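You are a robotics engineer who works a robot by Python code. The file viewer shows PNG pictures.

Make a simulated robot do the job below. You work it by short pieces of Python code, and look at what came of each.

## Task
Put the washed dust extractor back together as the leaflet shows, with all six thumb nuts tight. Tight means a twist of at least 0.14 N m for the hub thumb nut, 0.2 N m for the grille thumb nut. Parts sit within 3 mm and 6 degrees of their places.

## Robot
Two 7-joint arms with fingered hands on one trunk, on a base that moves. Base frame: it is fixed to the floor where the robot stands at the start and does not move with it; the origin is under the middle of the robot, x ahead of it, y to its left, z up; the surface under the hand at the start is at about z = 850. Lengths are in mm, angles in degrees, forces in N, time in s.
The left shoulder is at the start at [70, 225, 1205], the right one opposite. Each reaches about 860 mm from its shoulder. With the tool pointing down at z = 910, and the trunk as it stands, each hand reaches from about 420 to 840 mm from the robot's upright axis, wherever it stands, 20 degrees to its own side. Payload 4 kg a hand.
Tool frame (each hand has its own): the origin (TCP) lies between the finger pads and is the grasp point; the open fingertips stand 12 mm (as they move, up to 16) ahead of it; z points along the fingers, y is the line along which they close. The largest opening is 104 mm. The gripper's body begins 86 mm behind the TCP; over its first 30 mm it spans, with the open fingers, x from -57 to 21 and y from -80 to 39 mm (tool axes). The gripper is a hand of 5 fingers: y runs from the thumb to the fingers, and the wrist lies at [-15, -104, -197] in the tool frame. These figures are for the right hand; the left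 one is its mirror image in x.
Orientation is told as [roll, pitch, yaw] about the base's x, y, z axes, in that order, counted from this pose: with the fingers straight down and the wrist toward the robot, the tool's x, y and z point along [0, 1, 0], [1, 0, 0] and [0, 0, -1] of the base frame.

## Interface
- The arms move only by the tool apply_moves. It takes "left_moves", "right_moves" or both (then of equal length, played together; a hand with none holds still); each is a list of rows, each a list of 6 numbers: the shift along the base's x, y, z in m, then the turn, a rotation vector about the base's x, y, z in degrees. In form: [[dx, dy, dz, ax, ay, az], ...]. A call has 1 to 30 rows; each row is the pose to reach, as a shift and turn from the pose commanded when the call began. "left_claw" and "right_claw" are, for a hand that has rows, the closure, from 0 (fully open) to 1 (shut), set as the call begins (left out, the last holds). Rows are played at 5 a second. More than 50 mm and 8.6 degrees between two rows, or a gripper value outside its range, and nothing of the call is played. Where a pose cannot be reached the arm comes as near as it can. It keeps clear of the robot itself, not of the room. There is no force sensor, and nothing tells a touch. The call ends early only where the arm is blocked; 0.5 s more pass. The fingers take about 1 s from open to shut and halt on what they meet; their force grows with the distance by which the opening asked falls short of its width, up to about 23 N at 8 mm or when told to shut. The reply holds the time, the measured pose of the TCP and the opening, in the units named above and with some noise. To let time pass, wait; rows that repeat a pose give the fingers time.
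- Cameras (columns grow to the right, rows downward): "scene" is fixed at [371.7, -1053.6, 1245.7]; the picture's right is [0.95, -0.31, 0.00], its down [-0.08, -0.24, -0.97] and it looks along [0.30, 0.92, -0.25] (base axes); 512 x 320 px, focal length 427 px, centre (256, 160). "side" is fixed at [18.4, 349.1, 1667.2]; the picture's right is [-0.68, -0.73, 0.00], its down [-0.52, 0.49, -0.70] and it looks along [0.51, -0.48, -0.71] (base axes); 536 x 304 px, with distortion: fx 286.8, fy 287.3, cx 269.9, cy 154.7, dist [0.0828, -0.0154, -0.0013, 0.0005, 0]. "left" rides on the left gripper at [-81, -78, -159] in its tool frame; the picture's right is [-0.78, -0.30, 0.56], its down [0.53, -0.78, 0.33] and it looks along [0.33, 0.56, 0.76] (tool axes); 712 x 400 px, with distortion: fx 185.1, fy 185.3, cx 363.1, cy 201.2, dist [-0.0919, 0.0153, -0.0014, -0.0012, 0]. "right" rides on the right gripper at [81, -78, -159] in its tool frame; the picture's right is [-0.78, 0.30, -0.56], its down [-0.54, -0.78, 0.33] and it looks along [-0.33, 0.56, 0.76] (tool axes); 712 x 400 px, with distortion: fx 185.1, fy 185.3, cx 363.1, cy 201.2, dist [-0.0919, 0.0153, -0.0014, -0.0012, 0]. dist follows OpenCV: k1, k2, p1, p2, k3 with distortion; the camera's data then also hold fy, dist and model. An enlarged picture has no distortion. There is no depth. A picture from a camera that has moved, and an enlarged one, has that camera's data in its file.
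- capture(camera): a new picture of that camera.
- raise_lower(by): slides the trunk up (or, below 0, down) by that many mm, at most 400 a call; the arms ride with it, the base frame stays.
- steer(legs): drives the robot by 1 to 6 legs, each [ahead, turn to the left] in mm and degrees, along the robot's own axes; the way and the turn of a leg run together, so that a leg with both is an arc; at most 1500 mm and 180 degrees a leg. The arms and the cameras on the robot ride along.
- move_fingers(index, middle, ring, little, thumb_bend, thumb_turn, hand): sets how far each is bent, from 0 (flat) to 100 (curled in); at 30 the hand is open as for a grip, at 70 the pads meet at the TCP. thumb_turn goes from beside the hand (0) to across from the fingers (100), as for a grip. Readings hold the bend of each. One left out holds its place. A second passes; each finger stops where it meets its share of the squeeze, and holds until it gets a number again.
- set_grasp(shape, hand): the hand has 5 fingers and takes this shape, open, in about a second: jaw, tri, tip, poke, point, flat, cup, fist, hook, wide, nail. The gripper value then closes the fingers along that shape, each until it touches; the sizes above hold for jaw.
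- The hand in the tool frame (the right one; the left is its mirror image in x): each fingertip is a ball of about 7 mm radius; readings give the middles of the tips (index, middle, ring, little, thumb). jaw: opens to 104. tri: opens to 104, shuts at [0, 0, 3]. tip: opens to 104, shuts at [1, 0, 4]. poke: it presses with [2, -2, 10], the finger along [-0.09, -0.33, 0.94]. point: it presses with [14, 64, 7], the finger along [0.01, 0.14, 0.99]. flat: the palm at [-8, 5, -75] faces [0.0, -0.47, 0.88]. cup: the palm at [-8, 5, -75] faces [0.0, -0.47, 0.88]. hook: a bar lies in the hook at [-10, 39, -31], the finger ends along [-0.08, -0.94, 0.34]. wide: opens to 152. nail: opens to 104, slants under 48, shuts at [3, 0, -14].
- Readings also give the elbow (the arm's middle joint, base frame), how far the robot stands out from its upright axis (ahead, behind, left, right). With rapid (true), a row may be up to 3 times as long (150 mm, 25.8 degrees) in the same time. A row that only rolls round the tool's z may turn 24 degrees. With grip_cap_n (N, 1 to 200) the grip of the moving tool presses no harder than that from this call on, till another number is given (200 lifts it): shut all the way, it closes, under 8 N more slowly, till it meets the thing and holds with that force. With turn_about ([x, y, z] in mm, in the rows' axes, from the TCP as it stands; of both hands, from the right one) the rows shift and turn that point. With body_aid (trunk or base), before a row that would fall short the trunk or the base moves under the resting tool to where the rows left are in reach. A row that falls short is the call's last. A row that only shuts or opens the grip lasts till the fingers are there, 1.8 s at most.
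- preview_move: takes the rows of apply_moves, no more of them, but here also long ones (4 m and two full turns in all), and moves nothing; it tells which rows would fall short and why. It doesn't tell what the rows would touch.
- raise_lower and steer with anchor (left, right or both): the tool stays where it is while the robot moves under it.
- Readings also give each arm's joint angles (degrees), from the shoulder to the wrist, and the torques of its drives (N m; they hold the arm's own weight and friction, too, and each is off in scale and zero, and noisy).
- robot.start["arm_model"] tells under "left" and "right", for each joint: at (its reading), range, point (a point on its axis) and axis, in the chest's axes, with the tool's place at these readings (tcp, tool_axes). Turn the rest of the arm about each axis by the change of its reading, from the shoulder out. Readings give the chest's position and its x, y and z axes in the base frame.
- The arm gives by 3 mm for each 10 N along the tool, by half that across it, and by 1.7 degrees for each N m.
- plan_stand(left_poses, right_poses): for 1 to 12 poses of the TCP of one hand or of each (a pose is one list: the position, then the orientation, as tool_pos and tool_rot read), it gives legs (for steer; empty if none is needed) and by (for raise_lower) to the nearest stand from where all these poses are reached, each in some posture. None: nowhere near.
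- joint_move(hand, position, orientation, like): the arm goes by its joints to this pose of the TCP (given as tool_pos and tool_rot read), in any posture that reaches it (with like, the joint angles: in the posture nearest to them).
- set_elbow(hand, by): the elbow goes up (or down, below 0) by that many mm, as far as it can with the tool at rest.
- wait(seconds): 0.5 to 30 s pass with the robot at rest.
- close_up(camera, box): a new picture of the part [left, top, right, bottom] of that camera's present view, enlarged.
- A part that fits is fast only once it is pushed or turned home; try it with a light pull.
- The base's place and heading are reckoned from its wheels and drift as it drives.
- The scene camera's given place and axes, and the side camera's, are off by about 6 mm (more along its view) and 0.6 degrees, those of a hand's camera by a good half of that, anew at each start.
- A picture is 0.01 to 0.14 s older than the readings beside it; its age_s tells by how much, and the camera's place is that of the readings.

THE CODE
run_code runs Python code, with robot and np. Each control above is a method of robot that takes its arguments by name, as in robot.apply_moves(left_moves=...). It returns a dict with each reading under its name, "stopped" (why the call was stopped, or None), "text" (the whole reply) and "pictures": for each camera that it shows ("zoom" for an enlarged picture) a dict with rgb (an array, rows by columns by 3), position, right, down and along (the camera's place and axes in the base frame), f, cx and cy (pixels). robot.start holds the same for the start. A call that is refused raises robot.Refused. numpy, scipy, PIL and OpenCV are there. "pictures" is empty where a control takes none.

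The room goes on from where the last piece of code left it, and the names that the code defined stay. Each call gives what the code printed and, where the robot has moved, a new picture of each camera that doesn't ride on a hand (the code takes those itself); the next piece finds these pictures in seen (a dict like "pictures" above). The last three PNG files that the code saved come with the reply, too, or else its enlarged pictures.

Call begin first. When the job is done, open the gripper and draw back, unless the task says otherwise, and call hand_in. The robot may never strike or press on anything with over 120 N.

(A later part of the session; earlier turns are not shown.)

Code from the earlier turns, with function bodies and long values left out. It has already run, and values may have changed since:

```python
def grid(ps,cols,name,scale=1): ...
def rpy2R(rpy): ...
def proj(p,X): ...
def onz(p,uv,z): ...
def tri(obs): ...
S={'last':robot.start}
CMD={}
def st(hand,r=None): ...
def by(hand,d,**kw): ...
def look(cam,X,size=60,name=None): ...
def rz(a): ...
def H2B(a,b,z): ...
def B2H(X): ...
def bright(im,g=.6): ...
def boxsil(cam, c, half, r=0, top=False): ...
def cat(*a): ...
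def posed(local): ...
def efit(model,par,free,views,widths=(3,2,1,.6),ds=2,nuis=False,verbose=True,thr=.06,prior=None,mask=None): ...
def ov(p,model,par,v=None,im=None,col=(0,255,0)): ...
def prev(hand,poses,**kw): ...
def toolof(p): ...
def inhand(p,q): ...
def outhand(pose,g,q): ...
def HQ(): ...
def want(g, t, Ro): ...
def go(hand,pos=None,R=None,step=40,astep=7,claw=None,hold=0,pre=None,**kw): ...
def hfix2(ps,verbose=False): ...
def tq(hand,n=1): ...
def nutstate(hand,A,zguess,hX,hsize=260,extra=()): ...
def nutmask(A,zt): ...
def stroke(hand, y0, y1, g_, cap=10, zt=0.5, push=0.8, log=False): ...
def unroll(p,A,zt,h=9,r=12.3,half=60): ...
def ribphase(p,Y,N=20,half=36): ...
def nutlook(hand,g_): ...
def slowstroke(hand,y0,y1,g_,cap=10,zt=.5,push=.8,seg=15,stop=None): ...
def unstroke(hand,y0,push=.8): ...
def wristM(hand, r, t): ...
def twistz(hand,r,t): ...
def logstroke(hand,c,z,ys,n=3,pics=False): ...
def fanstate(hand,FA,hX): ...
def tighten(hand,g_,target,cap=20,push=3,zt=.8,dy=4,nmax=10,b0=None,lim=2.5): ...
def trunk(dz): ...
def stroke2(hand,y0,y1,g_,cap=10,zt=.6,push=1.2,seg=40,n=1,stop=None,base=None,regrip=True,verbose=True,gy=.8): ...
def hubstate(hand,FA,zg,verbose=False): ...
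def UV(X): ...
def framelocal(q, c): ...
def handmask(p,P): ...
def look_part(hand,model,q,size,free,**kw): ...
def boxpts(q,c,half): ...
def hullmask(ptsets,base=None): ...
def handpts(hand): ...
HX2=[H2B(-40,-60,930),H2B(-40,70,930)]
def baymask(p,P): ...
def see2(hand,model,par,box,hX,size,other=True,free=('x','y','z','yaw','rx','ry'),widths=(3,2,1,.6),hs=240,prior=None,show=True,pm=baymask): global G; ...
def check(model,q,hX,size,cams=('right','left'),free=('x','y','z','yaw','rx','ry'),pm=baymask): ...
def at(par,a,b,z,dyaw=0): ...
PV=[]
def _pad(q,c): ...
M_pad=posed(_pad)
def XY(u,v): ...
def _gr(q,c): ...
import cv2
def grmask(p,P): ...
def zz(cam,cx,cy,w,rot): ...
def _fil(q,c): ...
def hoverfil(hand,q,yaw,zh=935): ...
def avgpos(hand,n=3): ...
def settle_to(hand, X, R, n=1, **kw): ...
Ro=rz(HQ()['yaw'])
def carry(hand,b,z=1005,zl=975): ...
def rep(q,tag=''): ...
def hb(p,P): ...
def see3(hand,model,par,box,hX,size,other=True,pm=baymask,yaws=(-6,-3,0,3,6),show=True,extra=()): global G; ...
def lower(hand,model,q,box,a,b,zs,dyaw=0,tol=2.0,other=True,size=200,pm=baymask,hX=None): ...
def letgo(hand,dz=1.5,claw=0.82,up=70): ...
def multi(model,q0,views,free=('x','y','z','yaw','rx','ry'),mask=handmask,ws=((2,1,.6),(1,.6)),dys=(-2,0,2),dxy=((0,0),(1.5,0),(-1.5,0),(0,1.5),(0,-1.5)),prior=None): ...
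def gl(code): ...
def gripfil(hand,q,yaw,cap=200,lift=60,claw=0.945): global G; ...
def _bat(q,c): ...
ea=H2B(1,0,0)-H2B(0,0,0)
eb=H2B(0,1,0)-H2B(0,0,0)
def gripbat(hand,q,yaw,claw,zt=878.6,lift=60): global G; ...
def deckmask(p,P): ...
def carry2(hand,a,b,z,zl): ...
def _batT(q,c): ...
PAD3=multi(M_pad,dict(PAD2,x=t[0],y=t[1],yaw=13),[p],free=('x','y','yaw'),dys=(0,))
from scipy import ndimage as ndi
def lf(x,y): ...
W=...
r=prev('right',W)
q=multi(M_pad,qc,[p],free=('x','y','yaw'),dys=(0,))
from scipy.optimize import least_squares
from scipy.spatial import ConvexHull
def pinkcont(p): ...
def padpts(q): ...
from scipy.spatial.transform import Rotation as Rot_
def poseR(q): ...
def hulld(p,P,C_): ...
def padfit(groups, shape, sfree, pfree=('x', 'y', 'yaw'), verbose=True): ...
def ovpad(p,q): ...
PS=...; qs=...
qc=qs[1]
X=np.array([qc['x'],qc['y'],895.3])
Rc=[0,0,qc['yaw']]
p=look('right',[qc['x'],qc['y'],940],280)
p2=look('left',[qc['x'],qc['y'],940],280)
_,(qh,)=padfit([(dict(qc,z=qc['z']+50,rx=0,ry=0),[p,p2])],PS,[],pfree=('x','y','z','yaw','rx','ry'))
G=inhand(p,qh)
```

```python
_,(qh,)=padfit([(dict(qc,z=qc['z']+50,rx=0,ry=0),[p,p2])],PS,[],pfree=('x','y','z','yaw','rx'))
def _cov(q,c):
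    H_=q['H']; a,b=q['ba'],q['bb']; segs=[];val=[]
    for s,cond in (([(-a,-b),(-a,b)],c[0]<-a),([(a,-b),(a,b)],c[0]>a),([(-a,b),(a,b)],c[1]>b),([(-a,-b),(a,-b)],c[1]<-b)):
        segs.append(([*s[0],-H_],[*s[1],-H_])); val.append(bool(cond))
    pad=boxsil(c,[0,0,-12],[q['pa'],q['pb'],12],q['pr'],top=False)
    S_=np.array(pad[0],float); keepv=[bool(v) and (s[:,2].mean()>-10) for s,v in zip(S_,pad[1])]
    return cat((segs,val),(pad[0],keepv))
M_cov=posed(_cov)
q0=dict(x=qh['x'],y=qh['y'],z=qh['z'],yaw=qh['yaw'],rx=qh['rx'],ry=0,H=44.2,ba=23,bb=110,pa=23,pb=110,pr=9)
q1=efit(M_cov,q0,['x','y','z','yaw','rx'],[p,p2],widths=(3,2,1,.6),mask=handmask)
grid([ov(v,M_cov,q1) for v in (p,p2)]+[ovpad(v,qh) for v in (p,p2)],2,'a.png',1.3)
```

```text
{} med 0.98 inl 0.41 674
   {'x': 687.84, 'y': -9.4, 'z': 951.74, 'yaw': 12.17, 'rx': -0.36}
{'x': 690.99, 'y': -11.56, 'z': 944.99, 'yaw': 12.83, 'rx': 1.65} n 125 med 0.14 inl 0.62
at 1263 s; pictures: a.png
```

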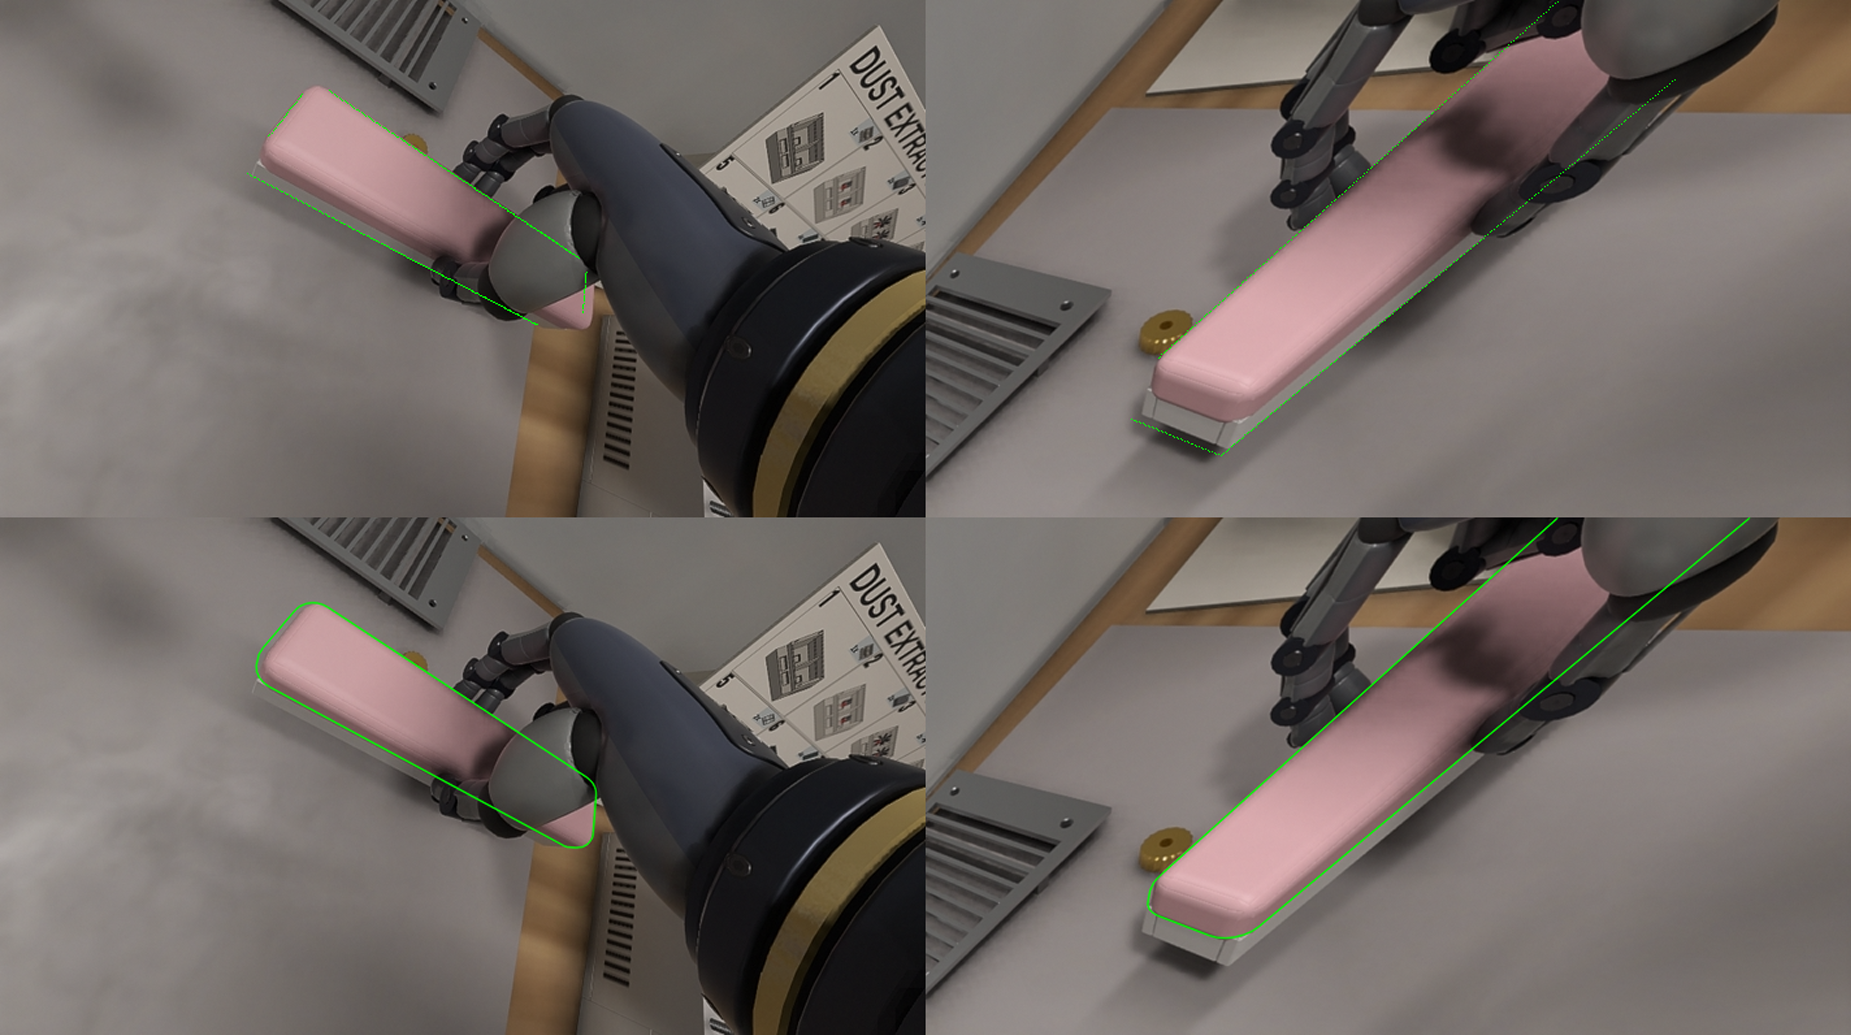

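```python
def pinkcont(p,thr=0.23):
    im=cv2.GaussianBlur(p['rgb'].astype(np.float32),(0,0),0.7)
    s=(im[...,0]-im[...,1])/(im.sum(2)/3+1)
    m=(s>thr)&(im[...,2]>im[...,1]-6)&(im[...,0]>70)
    m=ndi.binary_opening(m,iterations=2); lab,n_=ndi.label(m)
    if n_==0: return np.zeros((0,2))
    sz=ndi.sum(m,lab,range(1,n_+1)); keep=[i+1 for i in range(n_) if sz[i]>600]
    m=ndi.binary_fill_holes(np.isin(lab,keep))
    big=cv2.resize(cv2.GaussianBlur(m.astype(np.float32),(0,0),1.0),None,fx=3,fy=3,interpolation=cv2.INTER_LINEAR)>0.5
    cs_,_=cv2.findContours(big.astype(np.uint8),cv2.RETR_EXTERNAL,cv2.CHAIN_APPROX_NONE)
    C_=np.concatenate([c_[:,0,:] for c_ in cs_]).astype(float)[::6]; C_=(C_+0.5)/3-0.5
    H_,W_=m.shape; ok=(C_[:,0]>3)&(C_[:,0]<W_-4)&(C_[:,1]>3)&(C_[:,1]<H_-4)
    return C_[ok]
ph,ph2=p,p2
PS,qs=padfit([(dict(x=650.1,y=226.9,yaw=12.3),[v['pk'] for v in PV])],dict(z=903,la=22.3,lb=109,h=19,r=9),['z','la','lb','h','r'])
PS2,qs2=padfit([(dict(qc,z=952,rx=0,ry=0),[ph,ph2])],PS,[],pfree=('x','y','z','yaw','rx'))
ims=[]
for v,q_ in [(PV[0]['pk'],qs[0]),(PV[3]['pk'],qs[0]),(ph,qs2[0]),(ph2,qs2[0])]:
    im=ovpad(v,q_)
    for c_ in pinkcont(v): im[int(round(c_[1])),int(round(c_[0]))]=(0,0,255)
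    ims.append(im)
grid(ims,2,'a.png',1.3)
```

```text
{'z': 902.03, 'la': 22.69, 'lb': 109.82, 'h': 18.06, 'r': 9.97} med 0.34 inl 0.7 1503
   {'x': 651.07, 'y': 226.68, 'yaw': 12.29}
{} med 1.0 inl 0.42 720
   {'x': 687.11, 'y': -8.39, 'z': 952.12, 'yaw': 12.29, 'rx': -0.18}
at 1263 s; pictures: a.png
```

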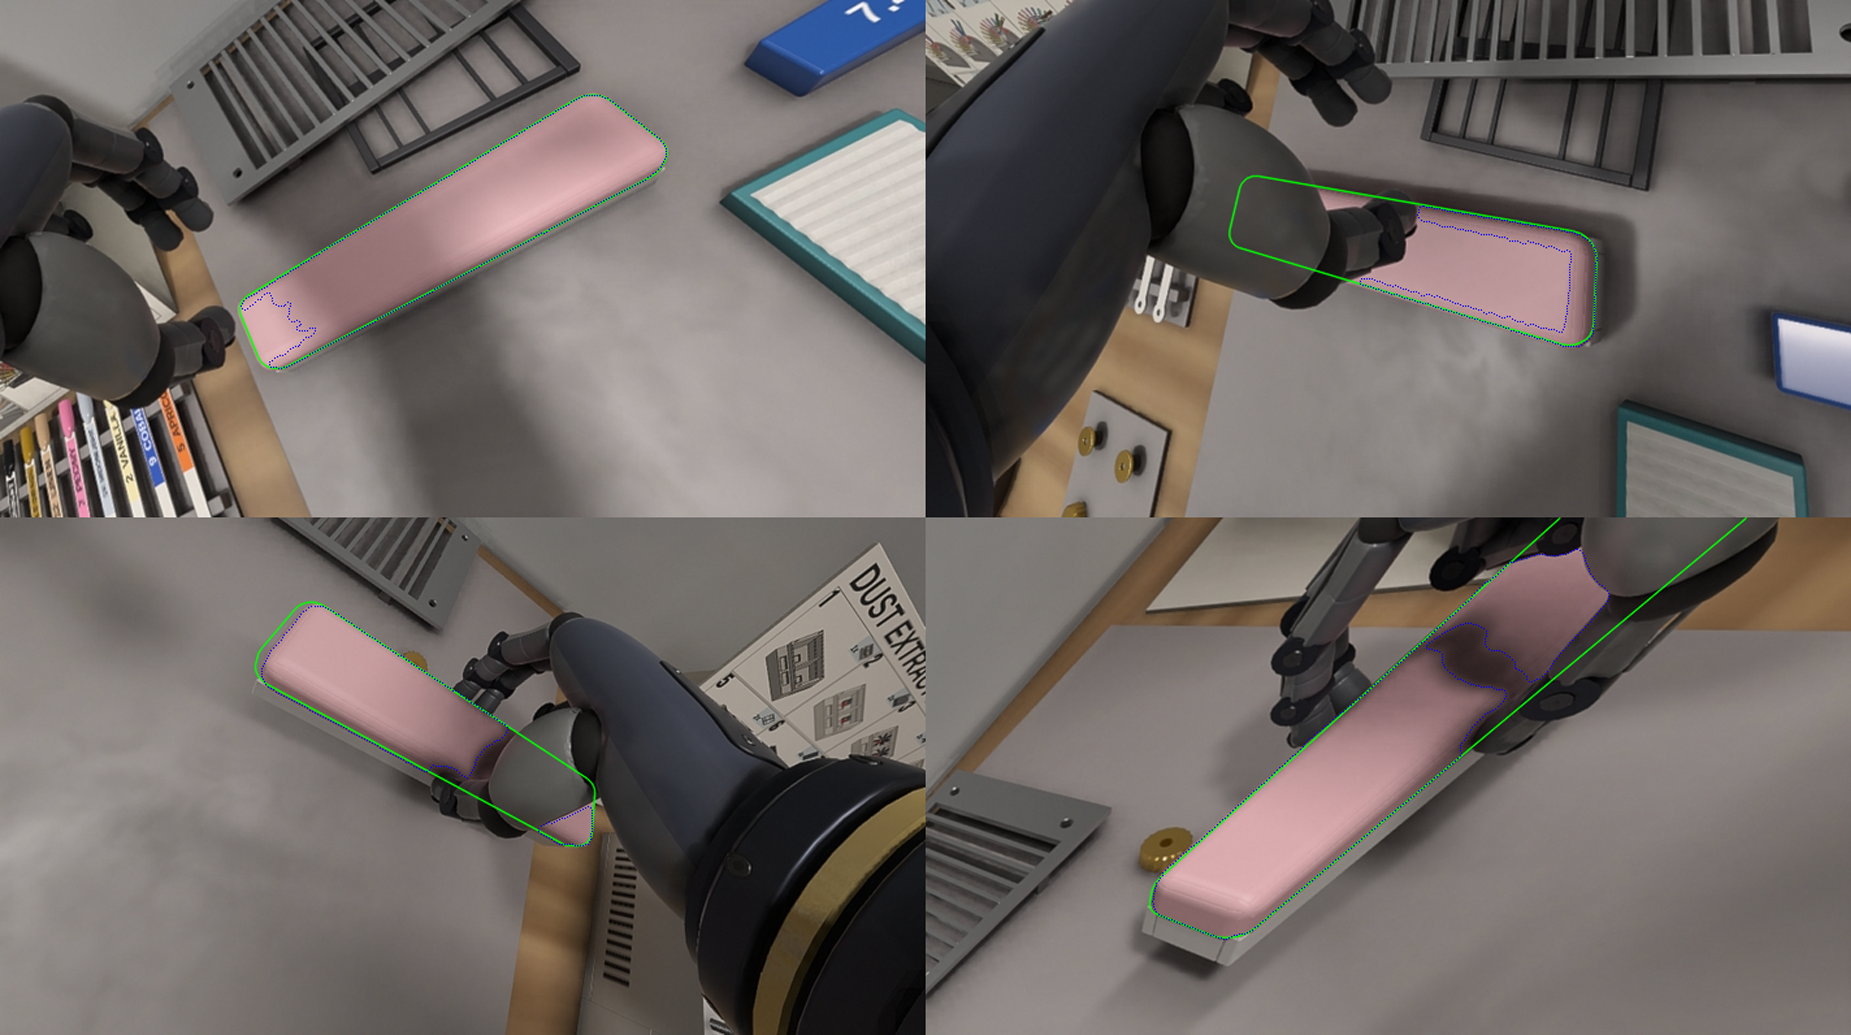

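```python
qh=qs2[0]; G=inhand(ph,qh); print(np.round(G[0],1))
by('right',[0,0,85],step=20,check=False)
pos,Rw=want(G,H2B(-98,0,1040),Ro); pos2,_=want(G,H2B(-94.5,0,965),Ro)
r=prev('right',[(np.array([660,-200,1033.]),rpy2R([0,0,9])),(pos,Rw),(pos2,Rw)]); assert 'every row' in r['text']
go('right',[660,-200,1033],[0,0,9],step=25,check=False); go('right',pos,Rw,step=25,check=False)
pos,Rw=want(G,H2B(-97,0,992),Ro); go('right',pos,Rw,step=12,hold=1,check=False); st('right')
go('left',[560,100,1060],[0,0,-20],check=False); go('left',[520,-100,1030],[0,0,-50],check=False,hold=1)
def covviews(hand='right',cams=('right','left'),X=None,size=280):
    out_=[]
    for cam in cams:
        ps_=[look(cam,X,size)]+[look(cam,h_,240) for h_ in HX2]
        ps_=[v for v in ps_ if v is not None]
        out_.append(ps_)
    return out_
vv=covviews(X=H2B(-97,0,975))
r=hfix2(vv[0],verbose=True); print(type(r)); r2=hfix2(vv[1],verbose=True)
grid([v for g in vv for v in g],3,'a.png',0.9)
```

```text
[ 0.2  0.2 -8.2]
right every row is in reach
right fingertips at the last pose, as now bent (base frame): [[653.0, -394.0, 952.0], [655.0, -411.0, 952.0], [625.0, -431.0, 1021.0], [625.0, -443.0, 1026.0], [598.0, -407.0, 953.0]]
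right t=1271.2 pos [ 623.7 -404.9  982.6] rpy [ 0.5 -0.2  5.7] err [-0.8 -1.1 -1.2] [ 0.1  0.2 -0.1] open 40.6 stopped None
fix right [-0.6  0.1  0.3  0.1  0.  -0. ] 494 0.58
<class 'list'>
fix left [-0.4  0.1  0.1  0.   0.1 -0. ] 751 0.36
at 1275 s; pictures: scene, side, a.png
```

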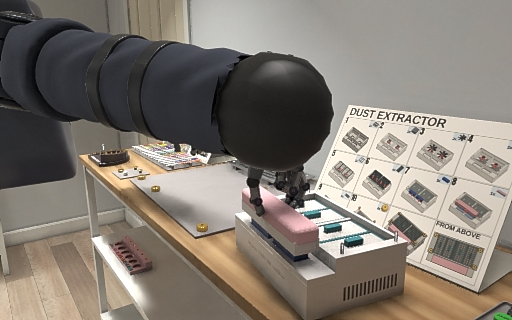

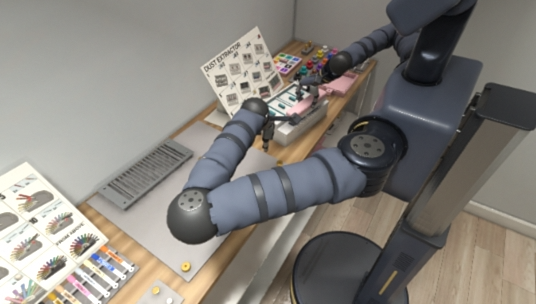

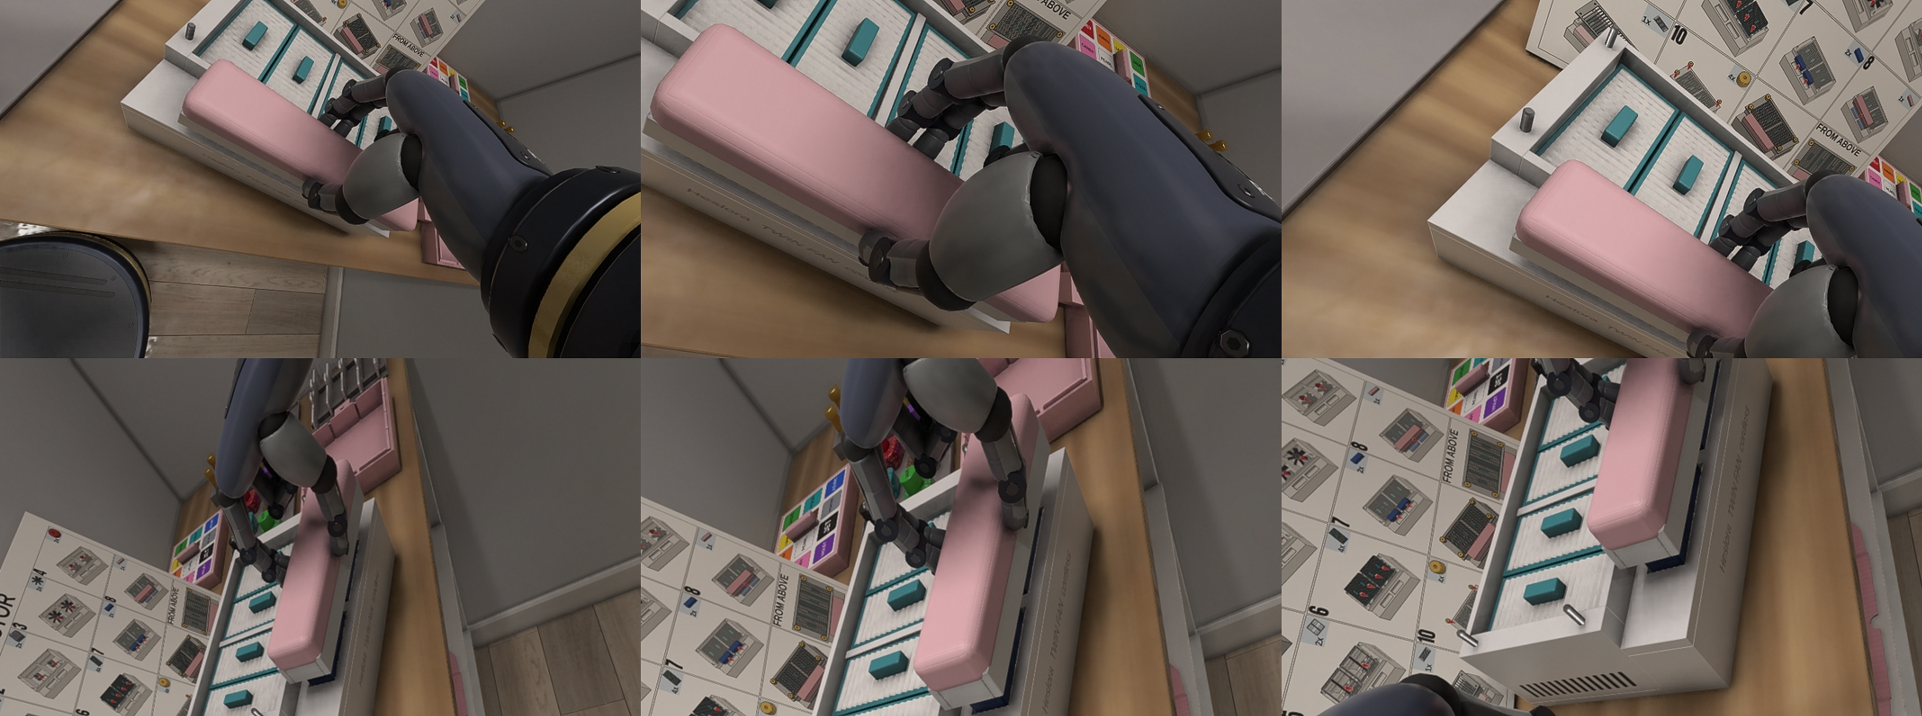

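```python
qg=outhand(toolof(r[0]),G,qh)
_,(q,)=padfit([(qg,[r[0],r[2],r2[0],r2[2]])],PS,[],pfree=('x','y','z','yaw','rx'))
print(B2H([q['x'],q['y'],q['z']]),q['yaw']-HQ()['yaw'])
Xe=H2B(-97,105,960)
e1=hfix2([look('right',Xe,90)]+[look('right',h_,240) for h_ in HX2])[0]; e2=hfix2([look('left',Xe,90)]+[look('left',h_,240) for h_ in HX2])[0]
def ovbase(p,q,H=43.7,a=22.7,b=109.8,im=None):
    im=ovpad(p,q) if im is None else im
    P=np.array([[-a,-b,-H],[-a,b,-H],[a,b,-H],[a,-b,-H]])@poseR(q).T+[q['x'],q['y'],q['z']]
    cv2.polylines(im,[np.round(np.array(proj(p,P))[:,:2]*16).astype(np.int32)],True,(255,255,0),1,cv2.LINE_AA,4); return im
grid([bright(ovbase(v,q),0.8) for v in (e1,e2)],2,'a.png',1.3)
```

```text
{} med 7.89 inl 0.27 1863
   {'x': 621.91, 'y': -408.39, 'z': 991.33, 'yaw': 5.65, 'rx': 0.83}
[-100.18711242   -4.40779957  991.32749306] -0.06931094078936528
fix right [-0.6  0.1  0.3  0.1  0.  -0. ] 358 0.68
fix left [-0.1 -0.1 -0.2 -0.   0.1 -0. ] 580 0.48
at 1275 s; pictures: a.png
```

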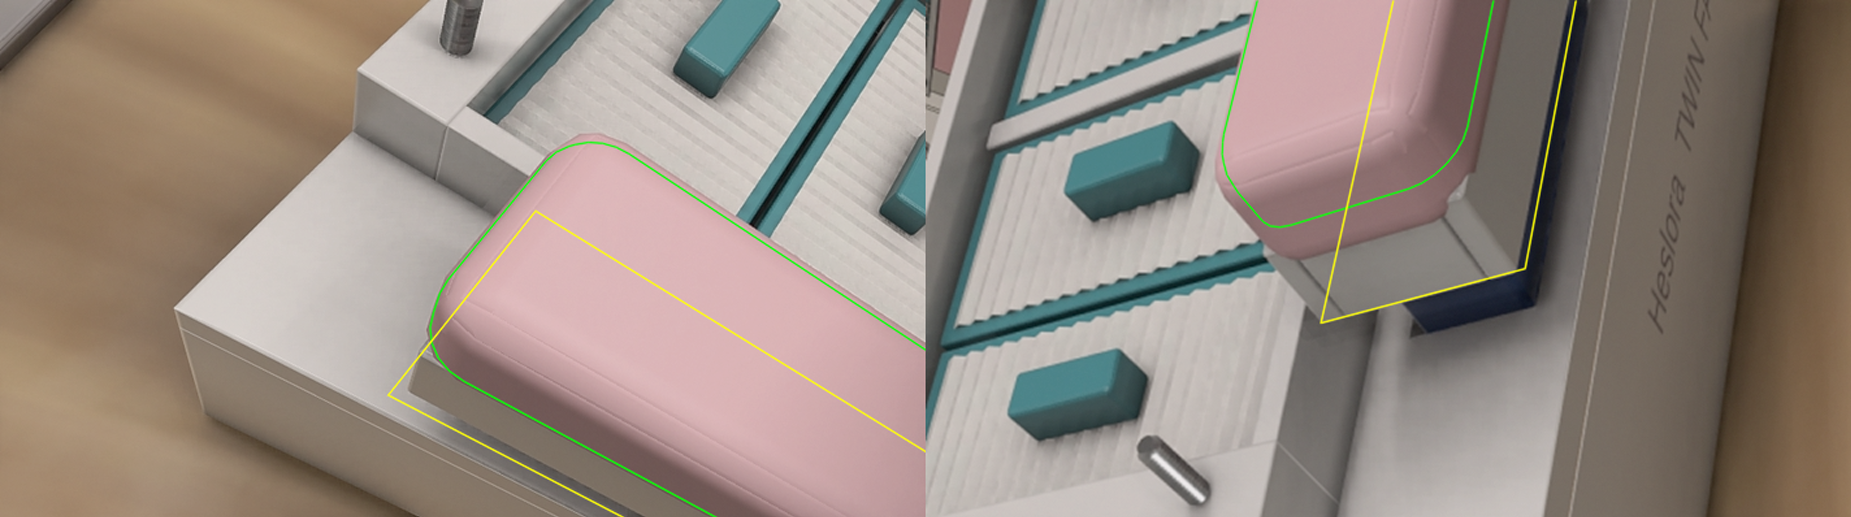

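```python
Xc,er=tri([(e1,(408/1.3,391/1.3)),(e2,((1522-926)/1.3,268/1.3))]); print('front-left bottom',B2H(Xc),er)
print('back-left bottom',B2H(onz(e2,((1320-926)/1.3,320/1.3),Xc[2])))
Xs,er=tri([(e1,(484/1.3,291/1.3)),(e2,((1384-926)/1.3,119/1.3))]); print('seam',B2H(Xs),er)
Xt,er=tri([(e1,(423/1.3,352/1.3)),(e2,((1466-926)/1.3,190/1.3))]); print('base top corner',B2H(Xt),er)
print('tool',B2H(toolof(e1)[0]))
Xe2=H2B(-110,-105,965)
e3=hfix2([look('right',Xe2,90)]+[look('right',h_,240) for h_ in HX2])[0]; e4=hfix2([look('left',Xe2,90)]+[look('left',h_,240) for h_ in HX2])[0]
grid([bright(v['rgb'],0.8) for v in (e3,e4)],2,'a.png',1.3)
```

```text
front-left bottom [-120.45827916  103.92932053  947.19287881] [0.37 0.37]
back-left bottom [-75.48126724 103.50480757 947.19287881]
seam [-112.90046243  100.0992515   985.71332839] [0.23 0.23]
base top corner [-120.11577309  103.44052318  968.54309963] [0.38 0.38]
tool [-99.28704073  -0.97678983 982.51870148]
fix right [-0.6  0.2  0.4  0.1  0.  -0. ] 320 0.63
fix left [ 0.3  0.1 -0.1 -0.   0.1 -0. ] 562 0.48
at 1275 s; pictures: a.png
```

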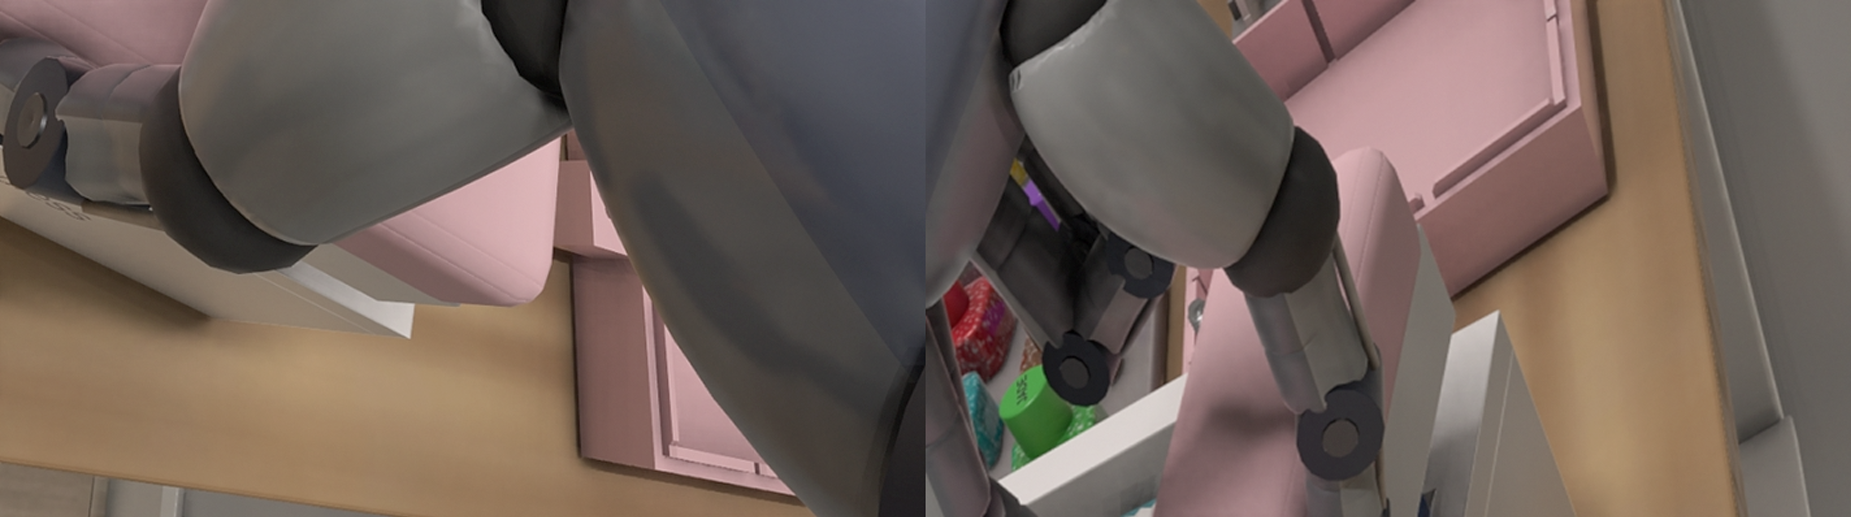

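```python
Xd,er=tri([(e3,(374/1.3,298/1.3)),(e4,((1457-926)/1.3,311/1.3))]); print('front-right bottom',B2H(Xd),er)
Xu,er=tri([(e3,(458/1.3,304/1.3)),(e4,((1420-926)/1.3,224/1.3))]); print('front-right base top',B2H(Xu),er)
print('mid',(B2H(Xc)+B2H(Xd))/2)
```

```text
front-right bottom [-121.2077118  -110.25869716  945.66614744] [0.01 0.01]
front-right base top [-120.36940719 -111.96741685  965.70509444] [0.33 0.33]
mid [-120.83299548   -3.16468832  946.42951313]
at 1275 s; pictures: none, as the robot has not moved
```

```python
def corners(zb,a=-117,show=True):
    o=[]
    for b_ in (107,-107):
        X=H2B(a,b_,zb)
        o.append([hfix2([look(cam,X,50)]+[look(cam,h_,240) for h_ in HX2])[0] for cam in ('right','left')])
    ims=[]
    for (v1,v2),b_ in zip(o,(107.1,-107.1)):
        for v in (v1,v2):
            im=bright(v['rgb'],0.7).copy()
            for dd in (np.array([3,0,0]),np.array([0,3,0]),np.array([0,0,3])):
                P=np.array([H2B(*(np.array([a,b_,zb])+dd)),H2B(a,b_,zb)])
                uv=np.array(proj(v,P))[:,:2]; cv2.line(im,tuple(np.round(uv[0]).astype(int)),tuple(np.round(uv[1]).astype(int)),(255,0,0),1)
            ims.append(im)
    if show: grid(ims,2,'a.png',1)
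    return o
c1=CMD['right'][0]+ea*3.5+eb*3.2; R1=[0.1,-0.2,5.9]
go('right',c1-[0,0,10],R1,step=4,hold=2,check=False); st('right')
o=corners(936.4)
```

```text
right t=1276.4 pos [ 626.7 -401.2  971.6] rpy [0.1 0.1 5.7] err [-1.  -0.9 -2.2] [-0.   0.3 -0.2] open 39.7 stopped None
fix right [-1.2  0.1  0.7  0.   0.   0. ] 312 0.68
fix left [-0.2 -0.3 -0.2  0.1 -0.  -0.1] 507 0.45
fix right [-1.2  0.1  0.7  0.   0.1  0. ] 302 0.67
fix left [ 0.2 -0.3 -0.3  0.1 -0.  -0.1] 509 0.46
at 1276 s; pictures: scene, side, a.png
```

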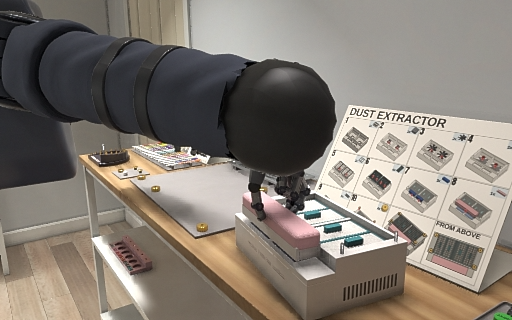

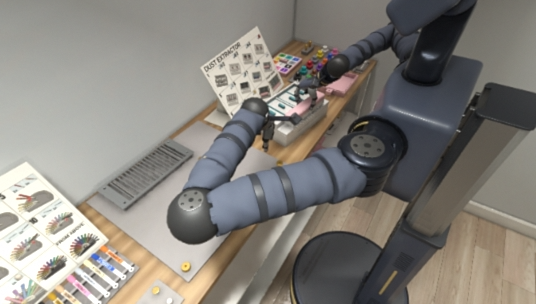

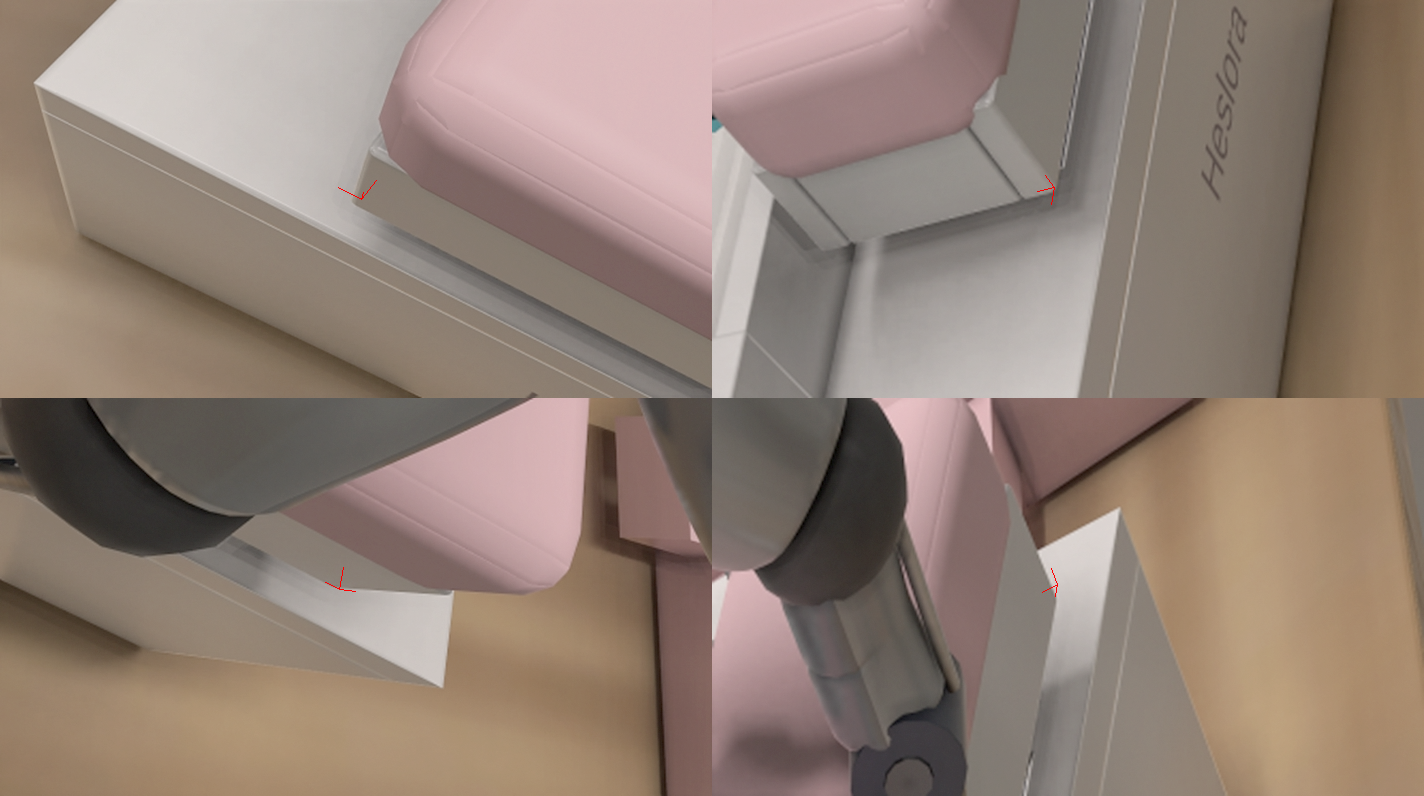

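```python
c2=CMD['right'][0].copy()+ea*0.3
for dz in (4,8,11,13.5,15.5):
    go('right',c2-[0,0,dz],R1,step=2,hold=1,check=False); st('right')
o=corners(920.9)
```

```text
right t=1277.3 pos [ 627.2 -400.5  969.6] rpy [0.1 0.  5.7] err [-0.8 -0.2 -0.2] [-0.   0.2 -0.2] open 40.6 stopped None
right t=1278.0 pos [ 627.9 -402.2  965.1] rpy [0.1 0.1 5.7] err [-0.1 -1.9 -0.7] [-0.   0.3 -0.2] open 40.6 stopped None
right t=1278.9 pos [ 627.1 -401.7  961.4] rpy [0.1 0.  5.7] err [-0.9 -1.4 -1.4] [-0.   0.2 -0.2] open 40.6 stopped None
right t=1279.6 pos [ 628.1 -401.   959.1] rpy [0.1 0.  5.7] err [ 0.1 -0.7 -1.2] [-0.   0.2 -0.2] open 40.6 stopped None
right t=1280.2 pos [ 628.3 -401.   958.6] rpy [0.1 0.  5.7] err [ 0.3 -0.7  0.3] [-0.   0.2 -0.2] open 41.0 stopped None
fix right [-0.7  0.1 -0.1  0.1  0.1 -0. ] 317 0.54
fix left [-0.8 -0.2  0.   0.1  0.  -0.1] 506 0.42
fix right [-0.8  0.   0.   0.1  0.1 -0. ] 307 0.62
fix left [-0.5 -0.2 -0.1  0.1  0.  -0.1] 524 0.4
at 1280 s; pictures: scene, side, a.png
```

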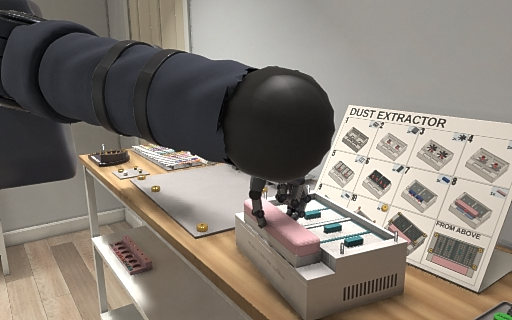

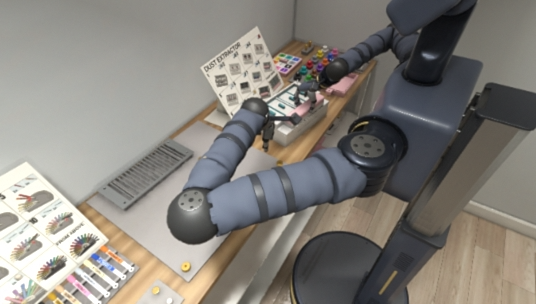

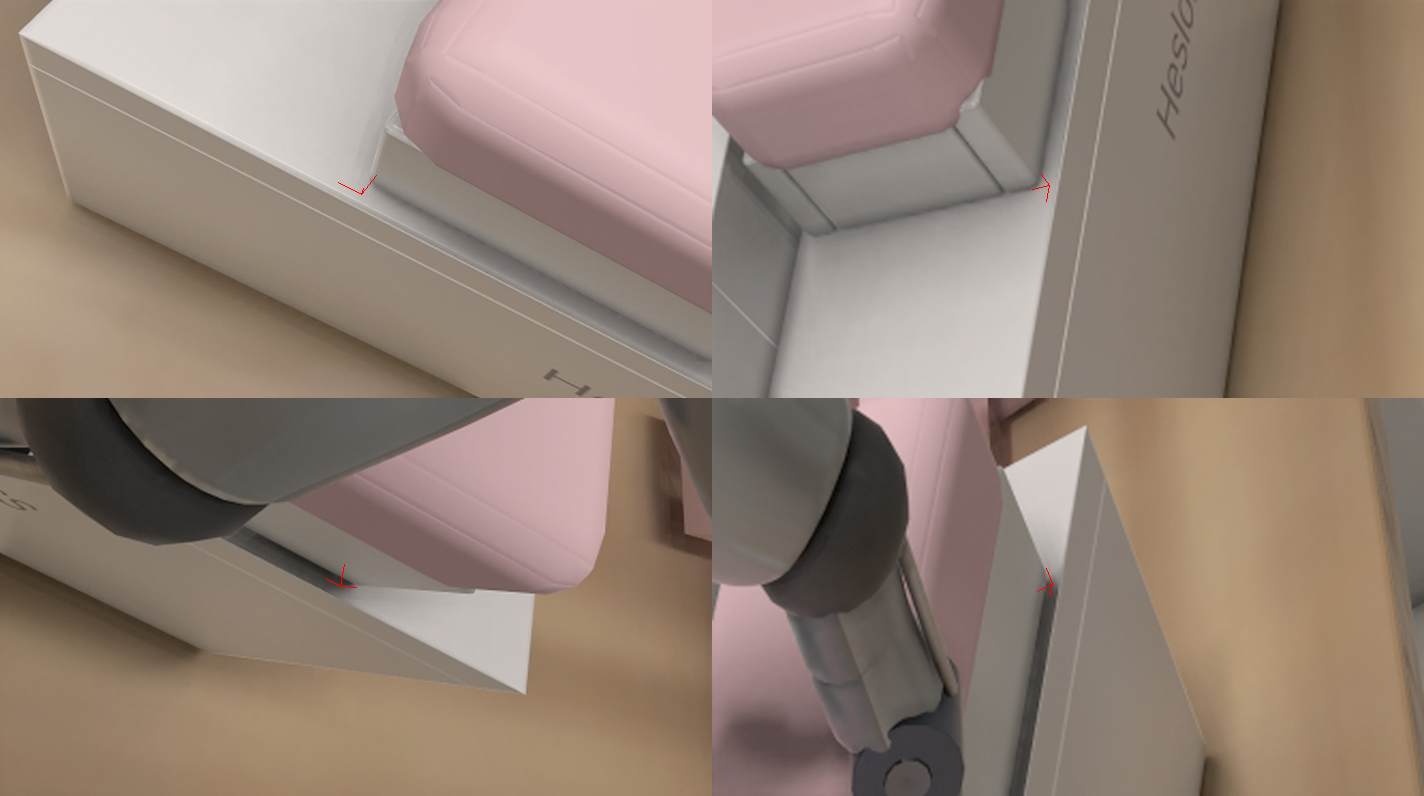

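```python
Xc,er=tri([(o[0][0],(372,178)),(o[0][1],(1036-712,177))]); print(B2H(Xc),er)
Xd,er=tri([(o[1][0],(352,586-398)),(o[1][1],(1047-712,580-398))]); print(B2H(Xd),er)
go('right',CMD['right'][0],R1,claw=0.48,hold=4,check=False); st('right')
by('right',[0,0,25],step=6,check=False); by('right',[0,0,20],hold=1,check=False)
o=corners(920.9)
```

```text
[-115.48803851  106.92355534  923.27201748] [0.26 0.26]
[-115.88899872 -109.26876959  920.74694396] [0.35 0.35]
right t=1282.2 pos [ 627.5 -400.6  958. ] rpy [0.1 0.  5.7] err [-0.5 -0.3 -0.3] [-0.   0.2 -0.2] open 53.8 stopped None
fix right [-1.  -0.2 -0.5  0.   0.  -0. ] 391 0.62
fix left [-0.8 -0.1  0.2  0.1  0.  -0.1] 524 0.45
fix right [-1.2 -0.2  0.1 -0.   0.  -0. ] 383 0.56
fix left [-1.  -0.1  0.1  0.1  0.  -0.1] 537 0.45
at 1284 s; pictures: scene, side, a.png
```

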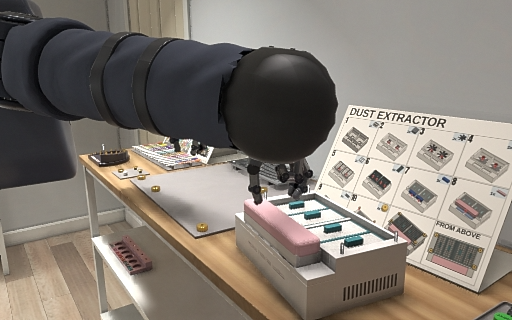

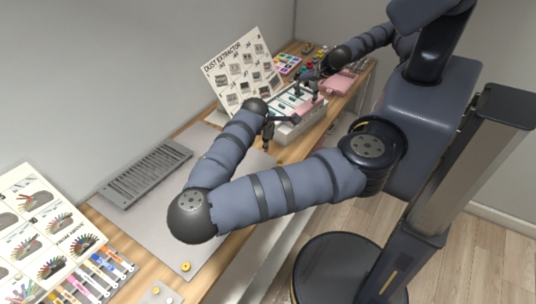

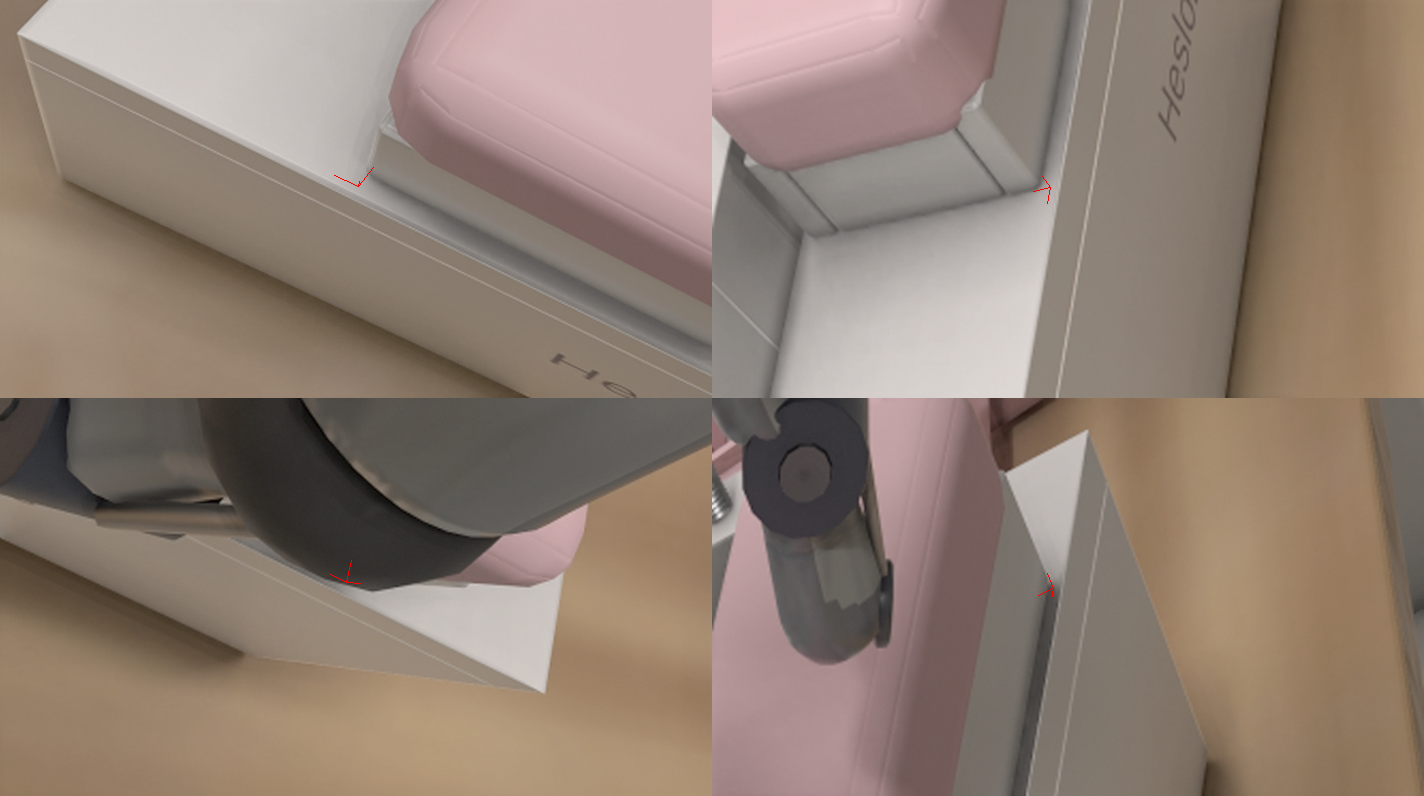

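```python
go('right',[620,-470,1040],[0,0,40],check=False,hold=1)
go('left',[500,-200,1010],[0,0,-60],check=False,hold=1)
o=corners(942.2,a=-116)
```

```text
fix right [-0.  -0.1 -0.1  0.   0.1  0.1] 387 0.56
fix left [-1.4  0.1  0.   0.  -0.1  0. ] 350 0.47
fix right [-0.6 -0.   0.  -0.   0.1  0. ] 375 0.52
fix left [-1.5  0.1  0.1  0.  -0.1  0. ] 387 0.53
at 1287 s; pictures: scene, side, a.png
```

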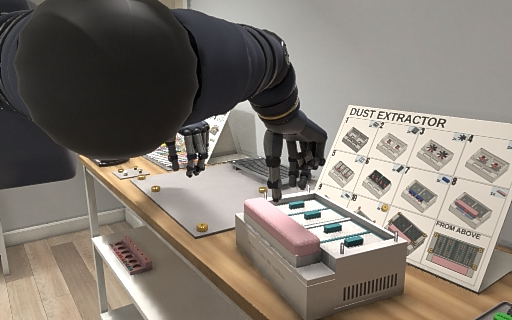

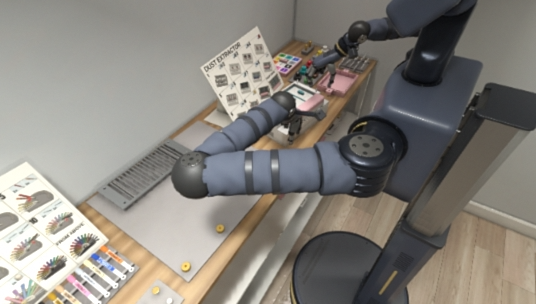

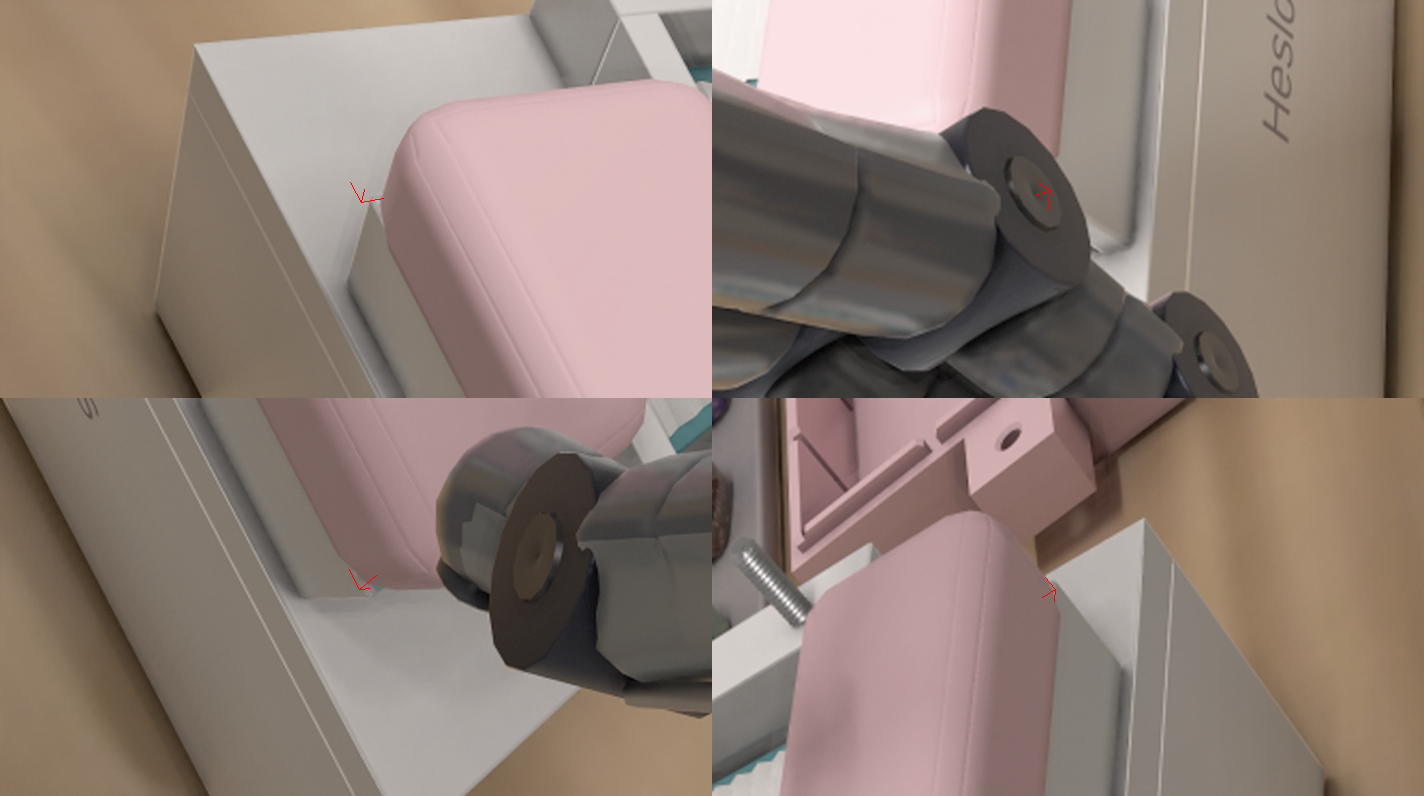

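```python
for nm,obs in [('FL bottom',[(o[0][0],(349,283)),(o[0][1],(1132-712,246))]),('FR bottom',[(o[1][0],(303,598-398)),(o[1][1],(1120-712,666-398))]),('FR top',[(o[1][0],(371,596-398)),(o[1][1],(1055-712,583-398))])]:
    X,er=tri(obs); print(nm,np.round(B2H(X),1),er)
```

```text
FL bottom [-114.6  107.1  920.7] [0.39 0.39]
FR bottom [-115.8 -108.6  921.7] [0.21 0.21]
FR top [-115.3 -109.   942.1] [0.34 0.34]
at 1287 s; pictures: none, as the robot has not moved
```

```python
cR=c2-[0,0,13.5]
go('right',cR+[0,0,45],R1,claw=0.45,check=False); go('right',cR+[0,0,15],R1,step=10,check=False); go('right',cR,R1,step=4,hold=1,check=False); st('right')
go('right',cR,R1,claw=0.62,hold=3,check=False); st('right')
go('right',cR-ea*1.8+eb*0.7+[0,0,0.5],R1,hold=2,check=False); st('right')
go('right',CMD['right'][0]-[0,0,0.7],R1,hold=1,check=False)
go('right',CMD['right'][0],R1,claw=0.48,hold=4,check=False); st('right')
by('right',[0,0,25],step=6,check=False); by('right',[0,0,20],check=False)
go('right',[620,-480,1040],[0,0,40],check=False,hold=1)
go('left',[500,-170,1010],[0,0,-60],check=False,hold=1)
o=corners(920.9,a=-116.6)
```

```text
right t=1290.8 pos [ 628.1 -402.1  959.2] rpy [ 0.3 -0.2  5.9] err [ 0.1 -1.8 -1.1] [0.2 0.  0. ] open 56.2 stopped None
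right t=1292.7 pos [ 628.1 -402.1  959.2] rpy [ 0.3 -0.2  5.9] err [ 0.1 -1.8 -1.1] [0.2 0.  0. ] open 41.6 stopped None
right t=1293.8 pos [ 626.3 -400.8  958.7] rpy [ 0.3 -0.2  5.9] err [ 0.2 -1.  -2.1] [0.2 0.  0. ] open 41.5 stopped None
right t=1296.8 pos [ 626.1 -401.1  960.4] rpy [ 0.2 -0.3  5.9] err [ 0.  -1.3  0.3] [ 0.1 -0.1  0. ] open 54.3 stopped None
fix right [-0.4 -0.3 -0.4 -0.1  0.  -0. ] 424 0.56
fix left [ 0.7 -0.4 -0.4  0.   0.1 -0.1] 363 0.52
fix right [-0.4 -0.3 -0.4 -0.1  0.  -0. ] 429 0.57
fix left [ 0.5 -0.  -0.3  0.   0.1 -0.1] 379 0.49
at 1302 s; pictures: scene, side, a.png
```

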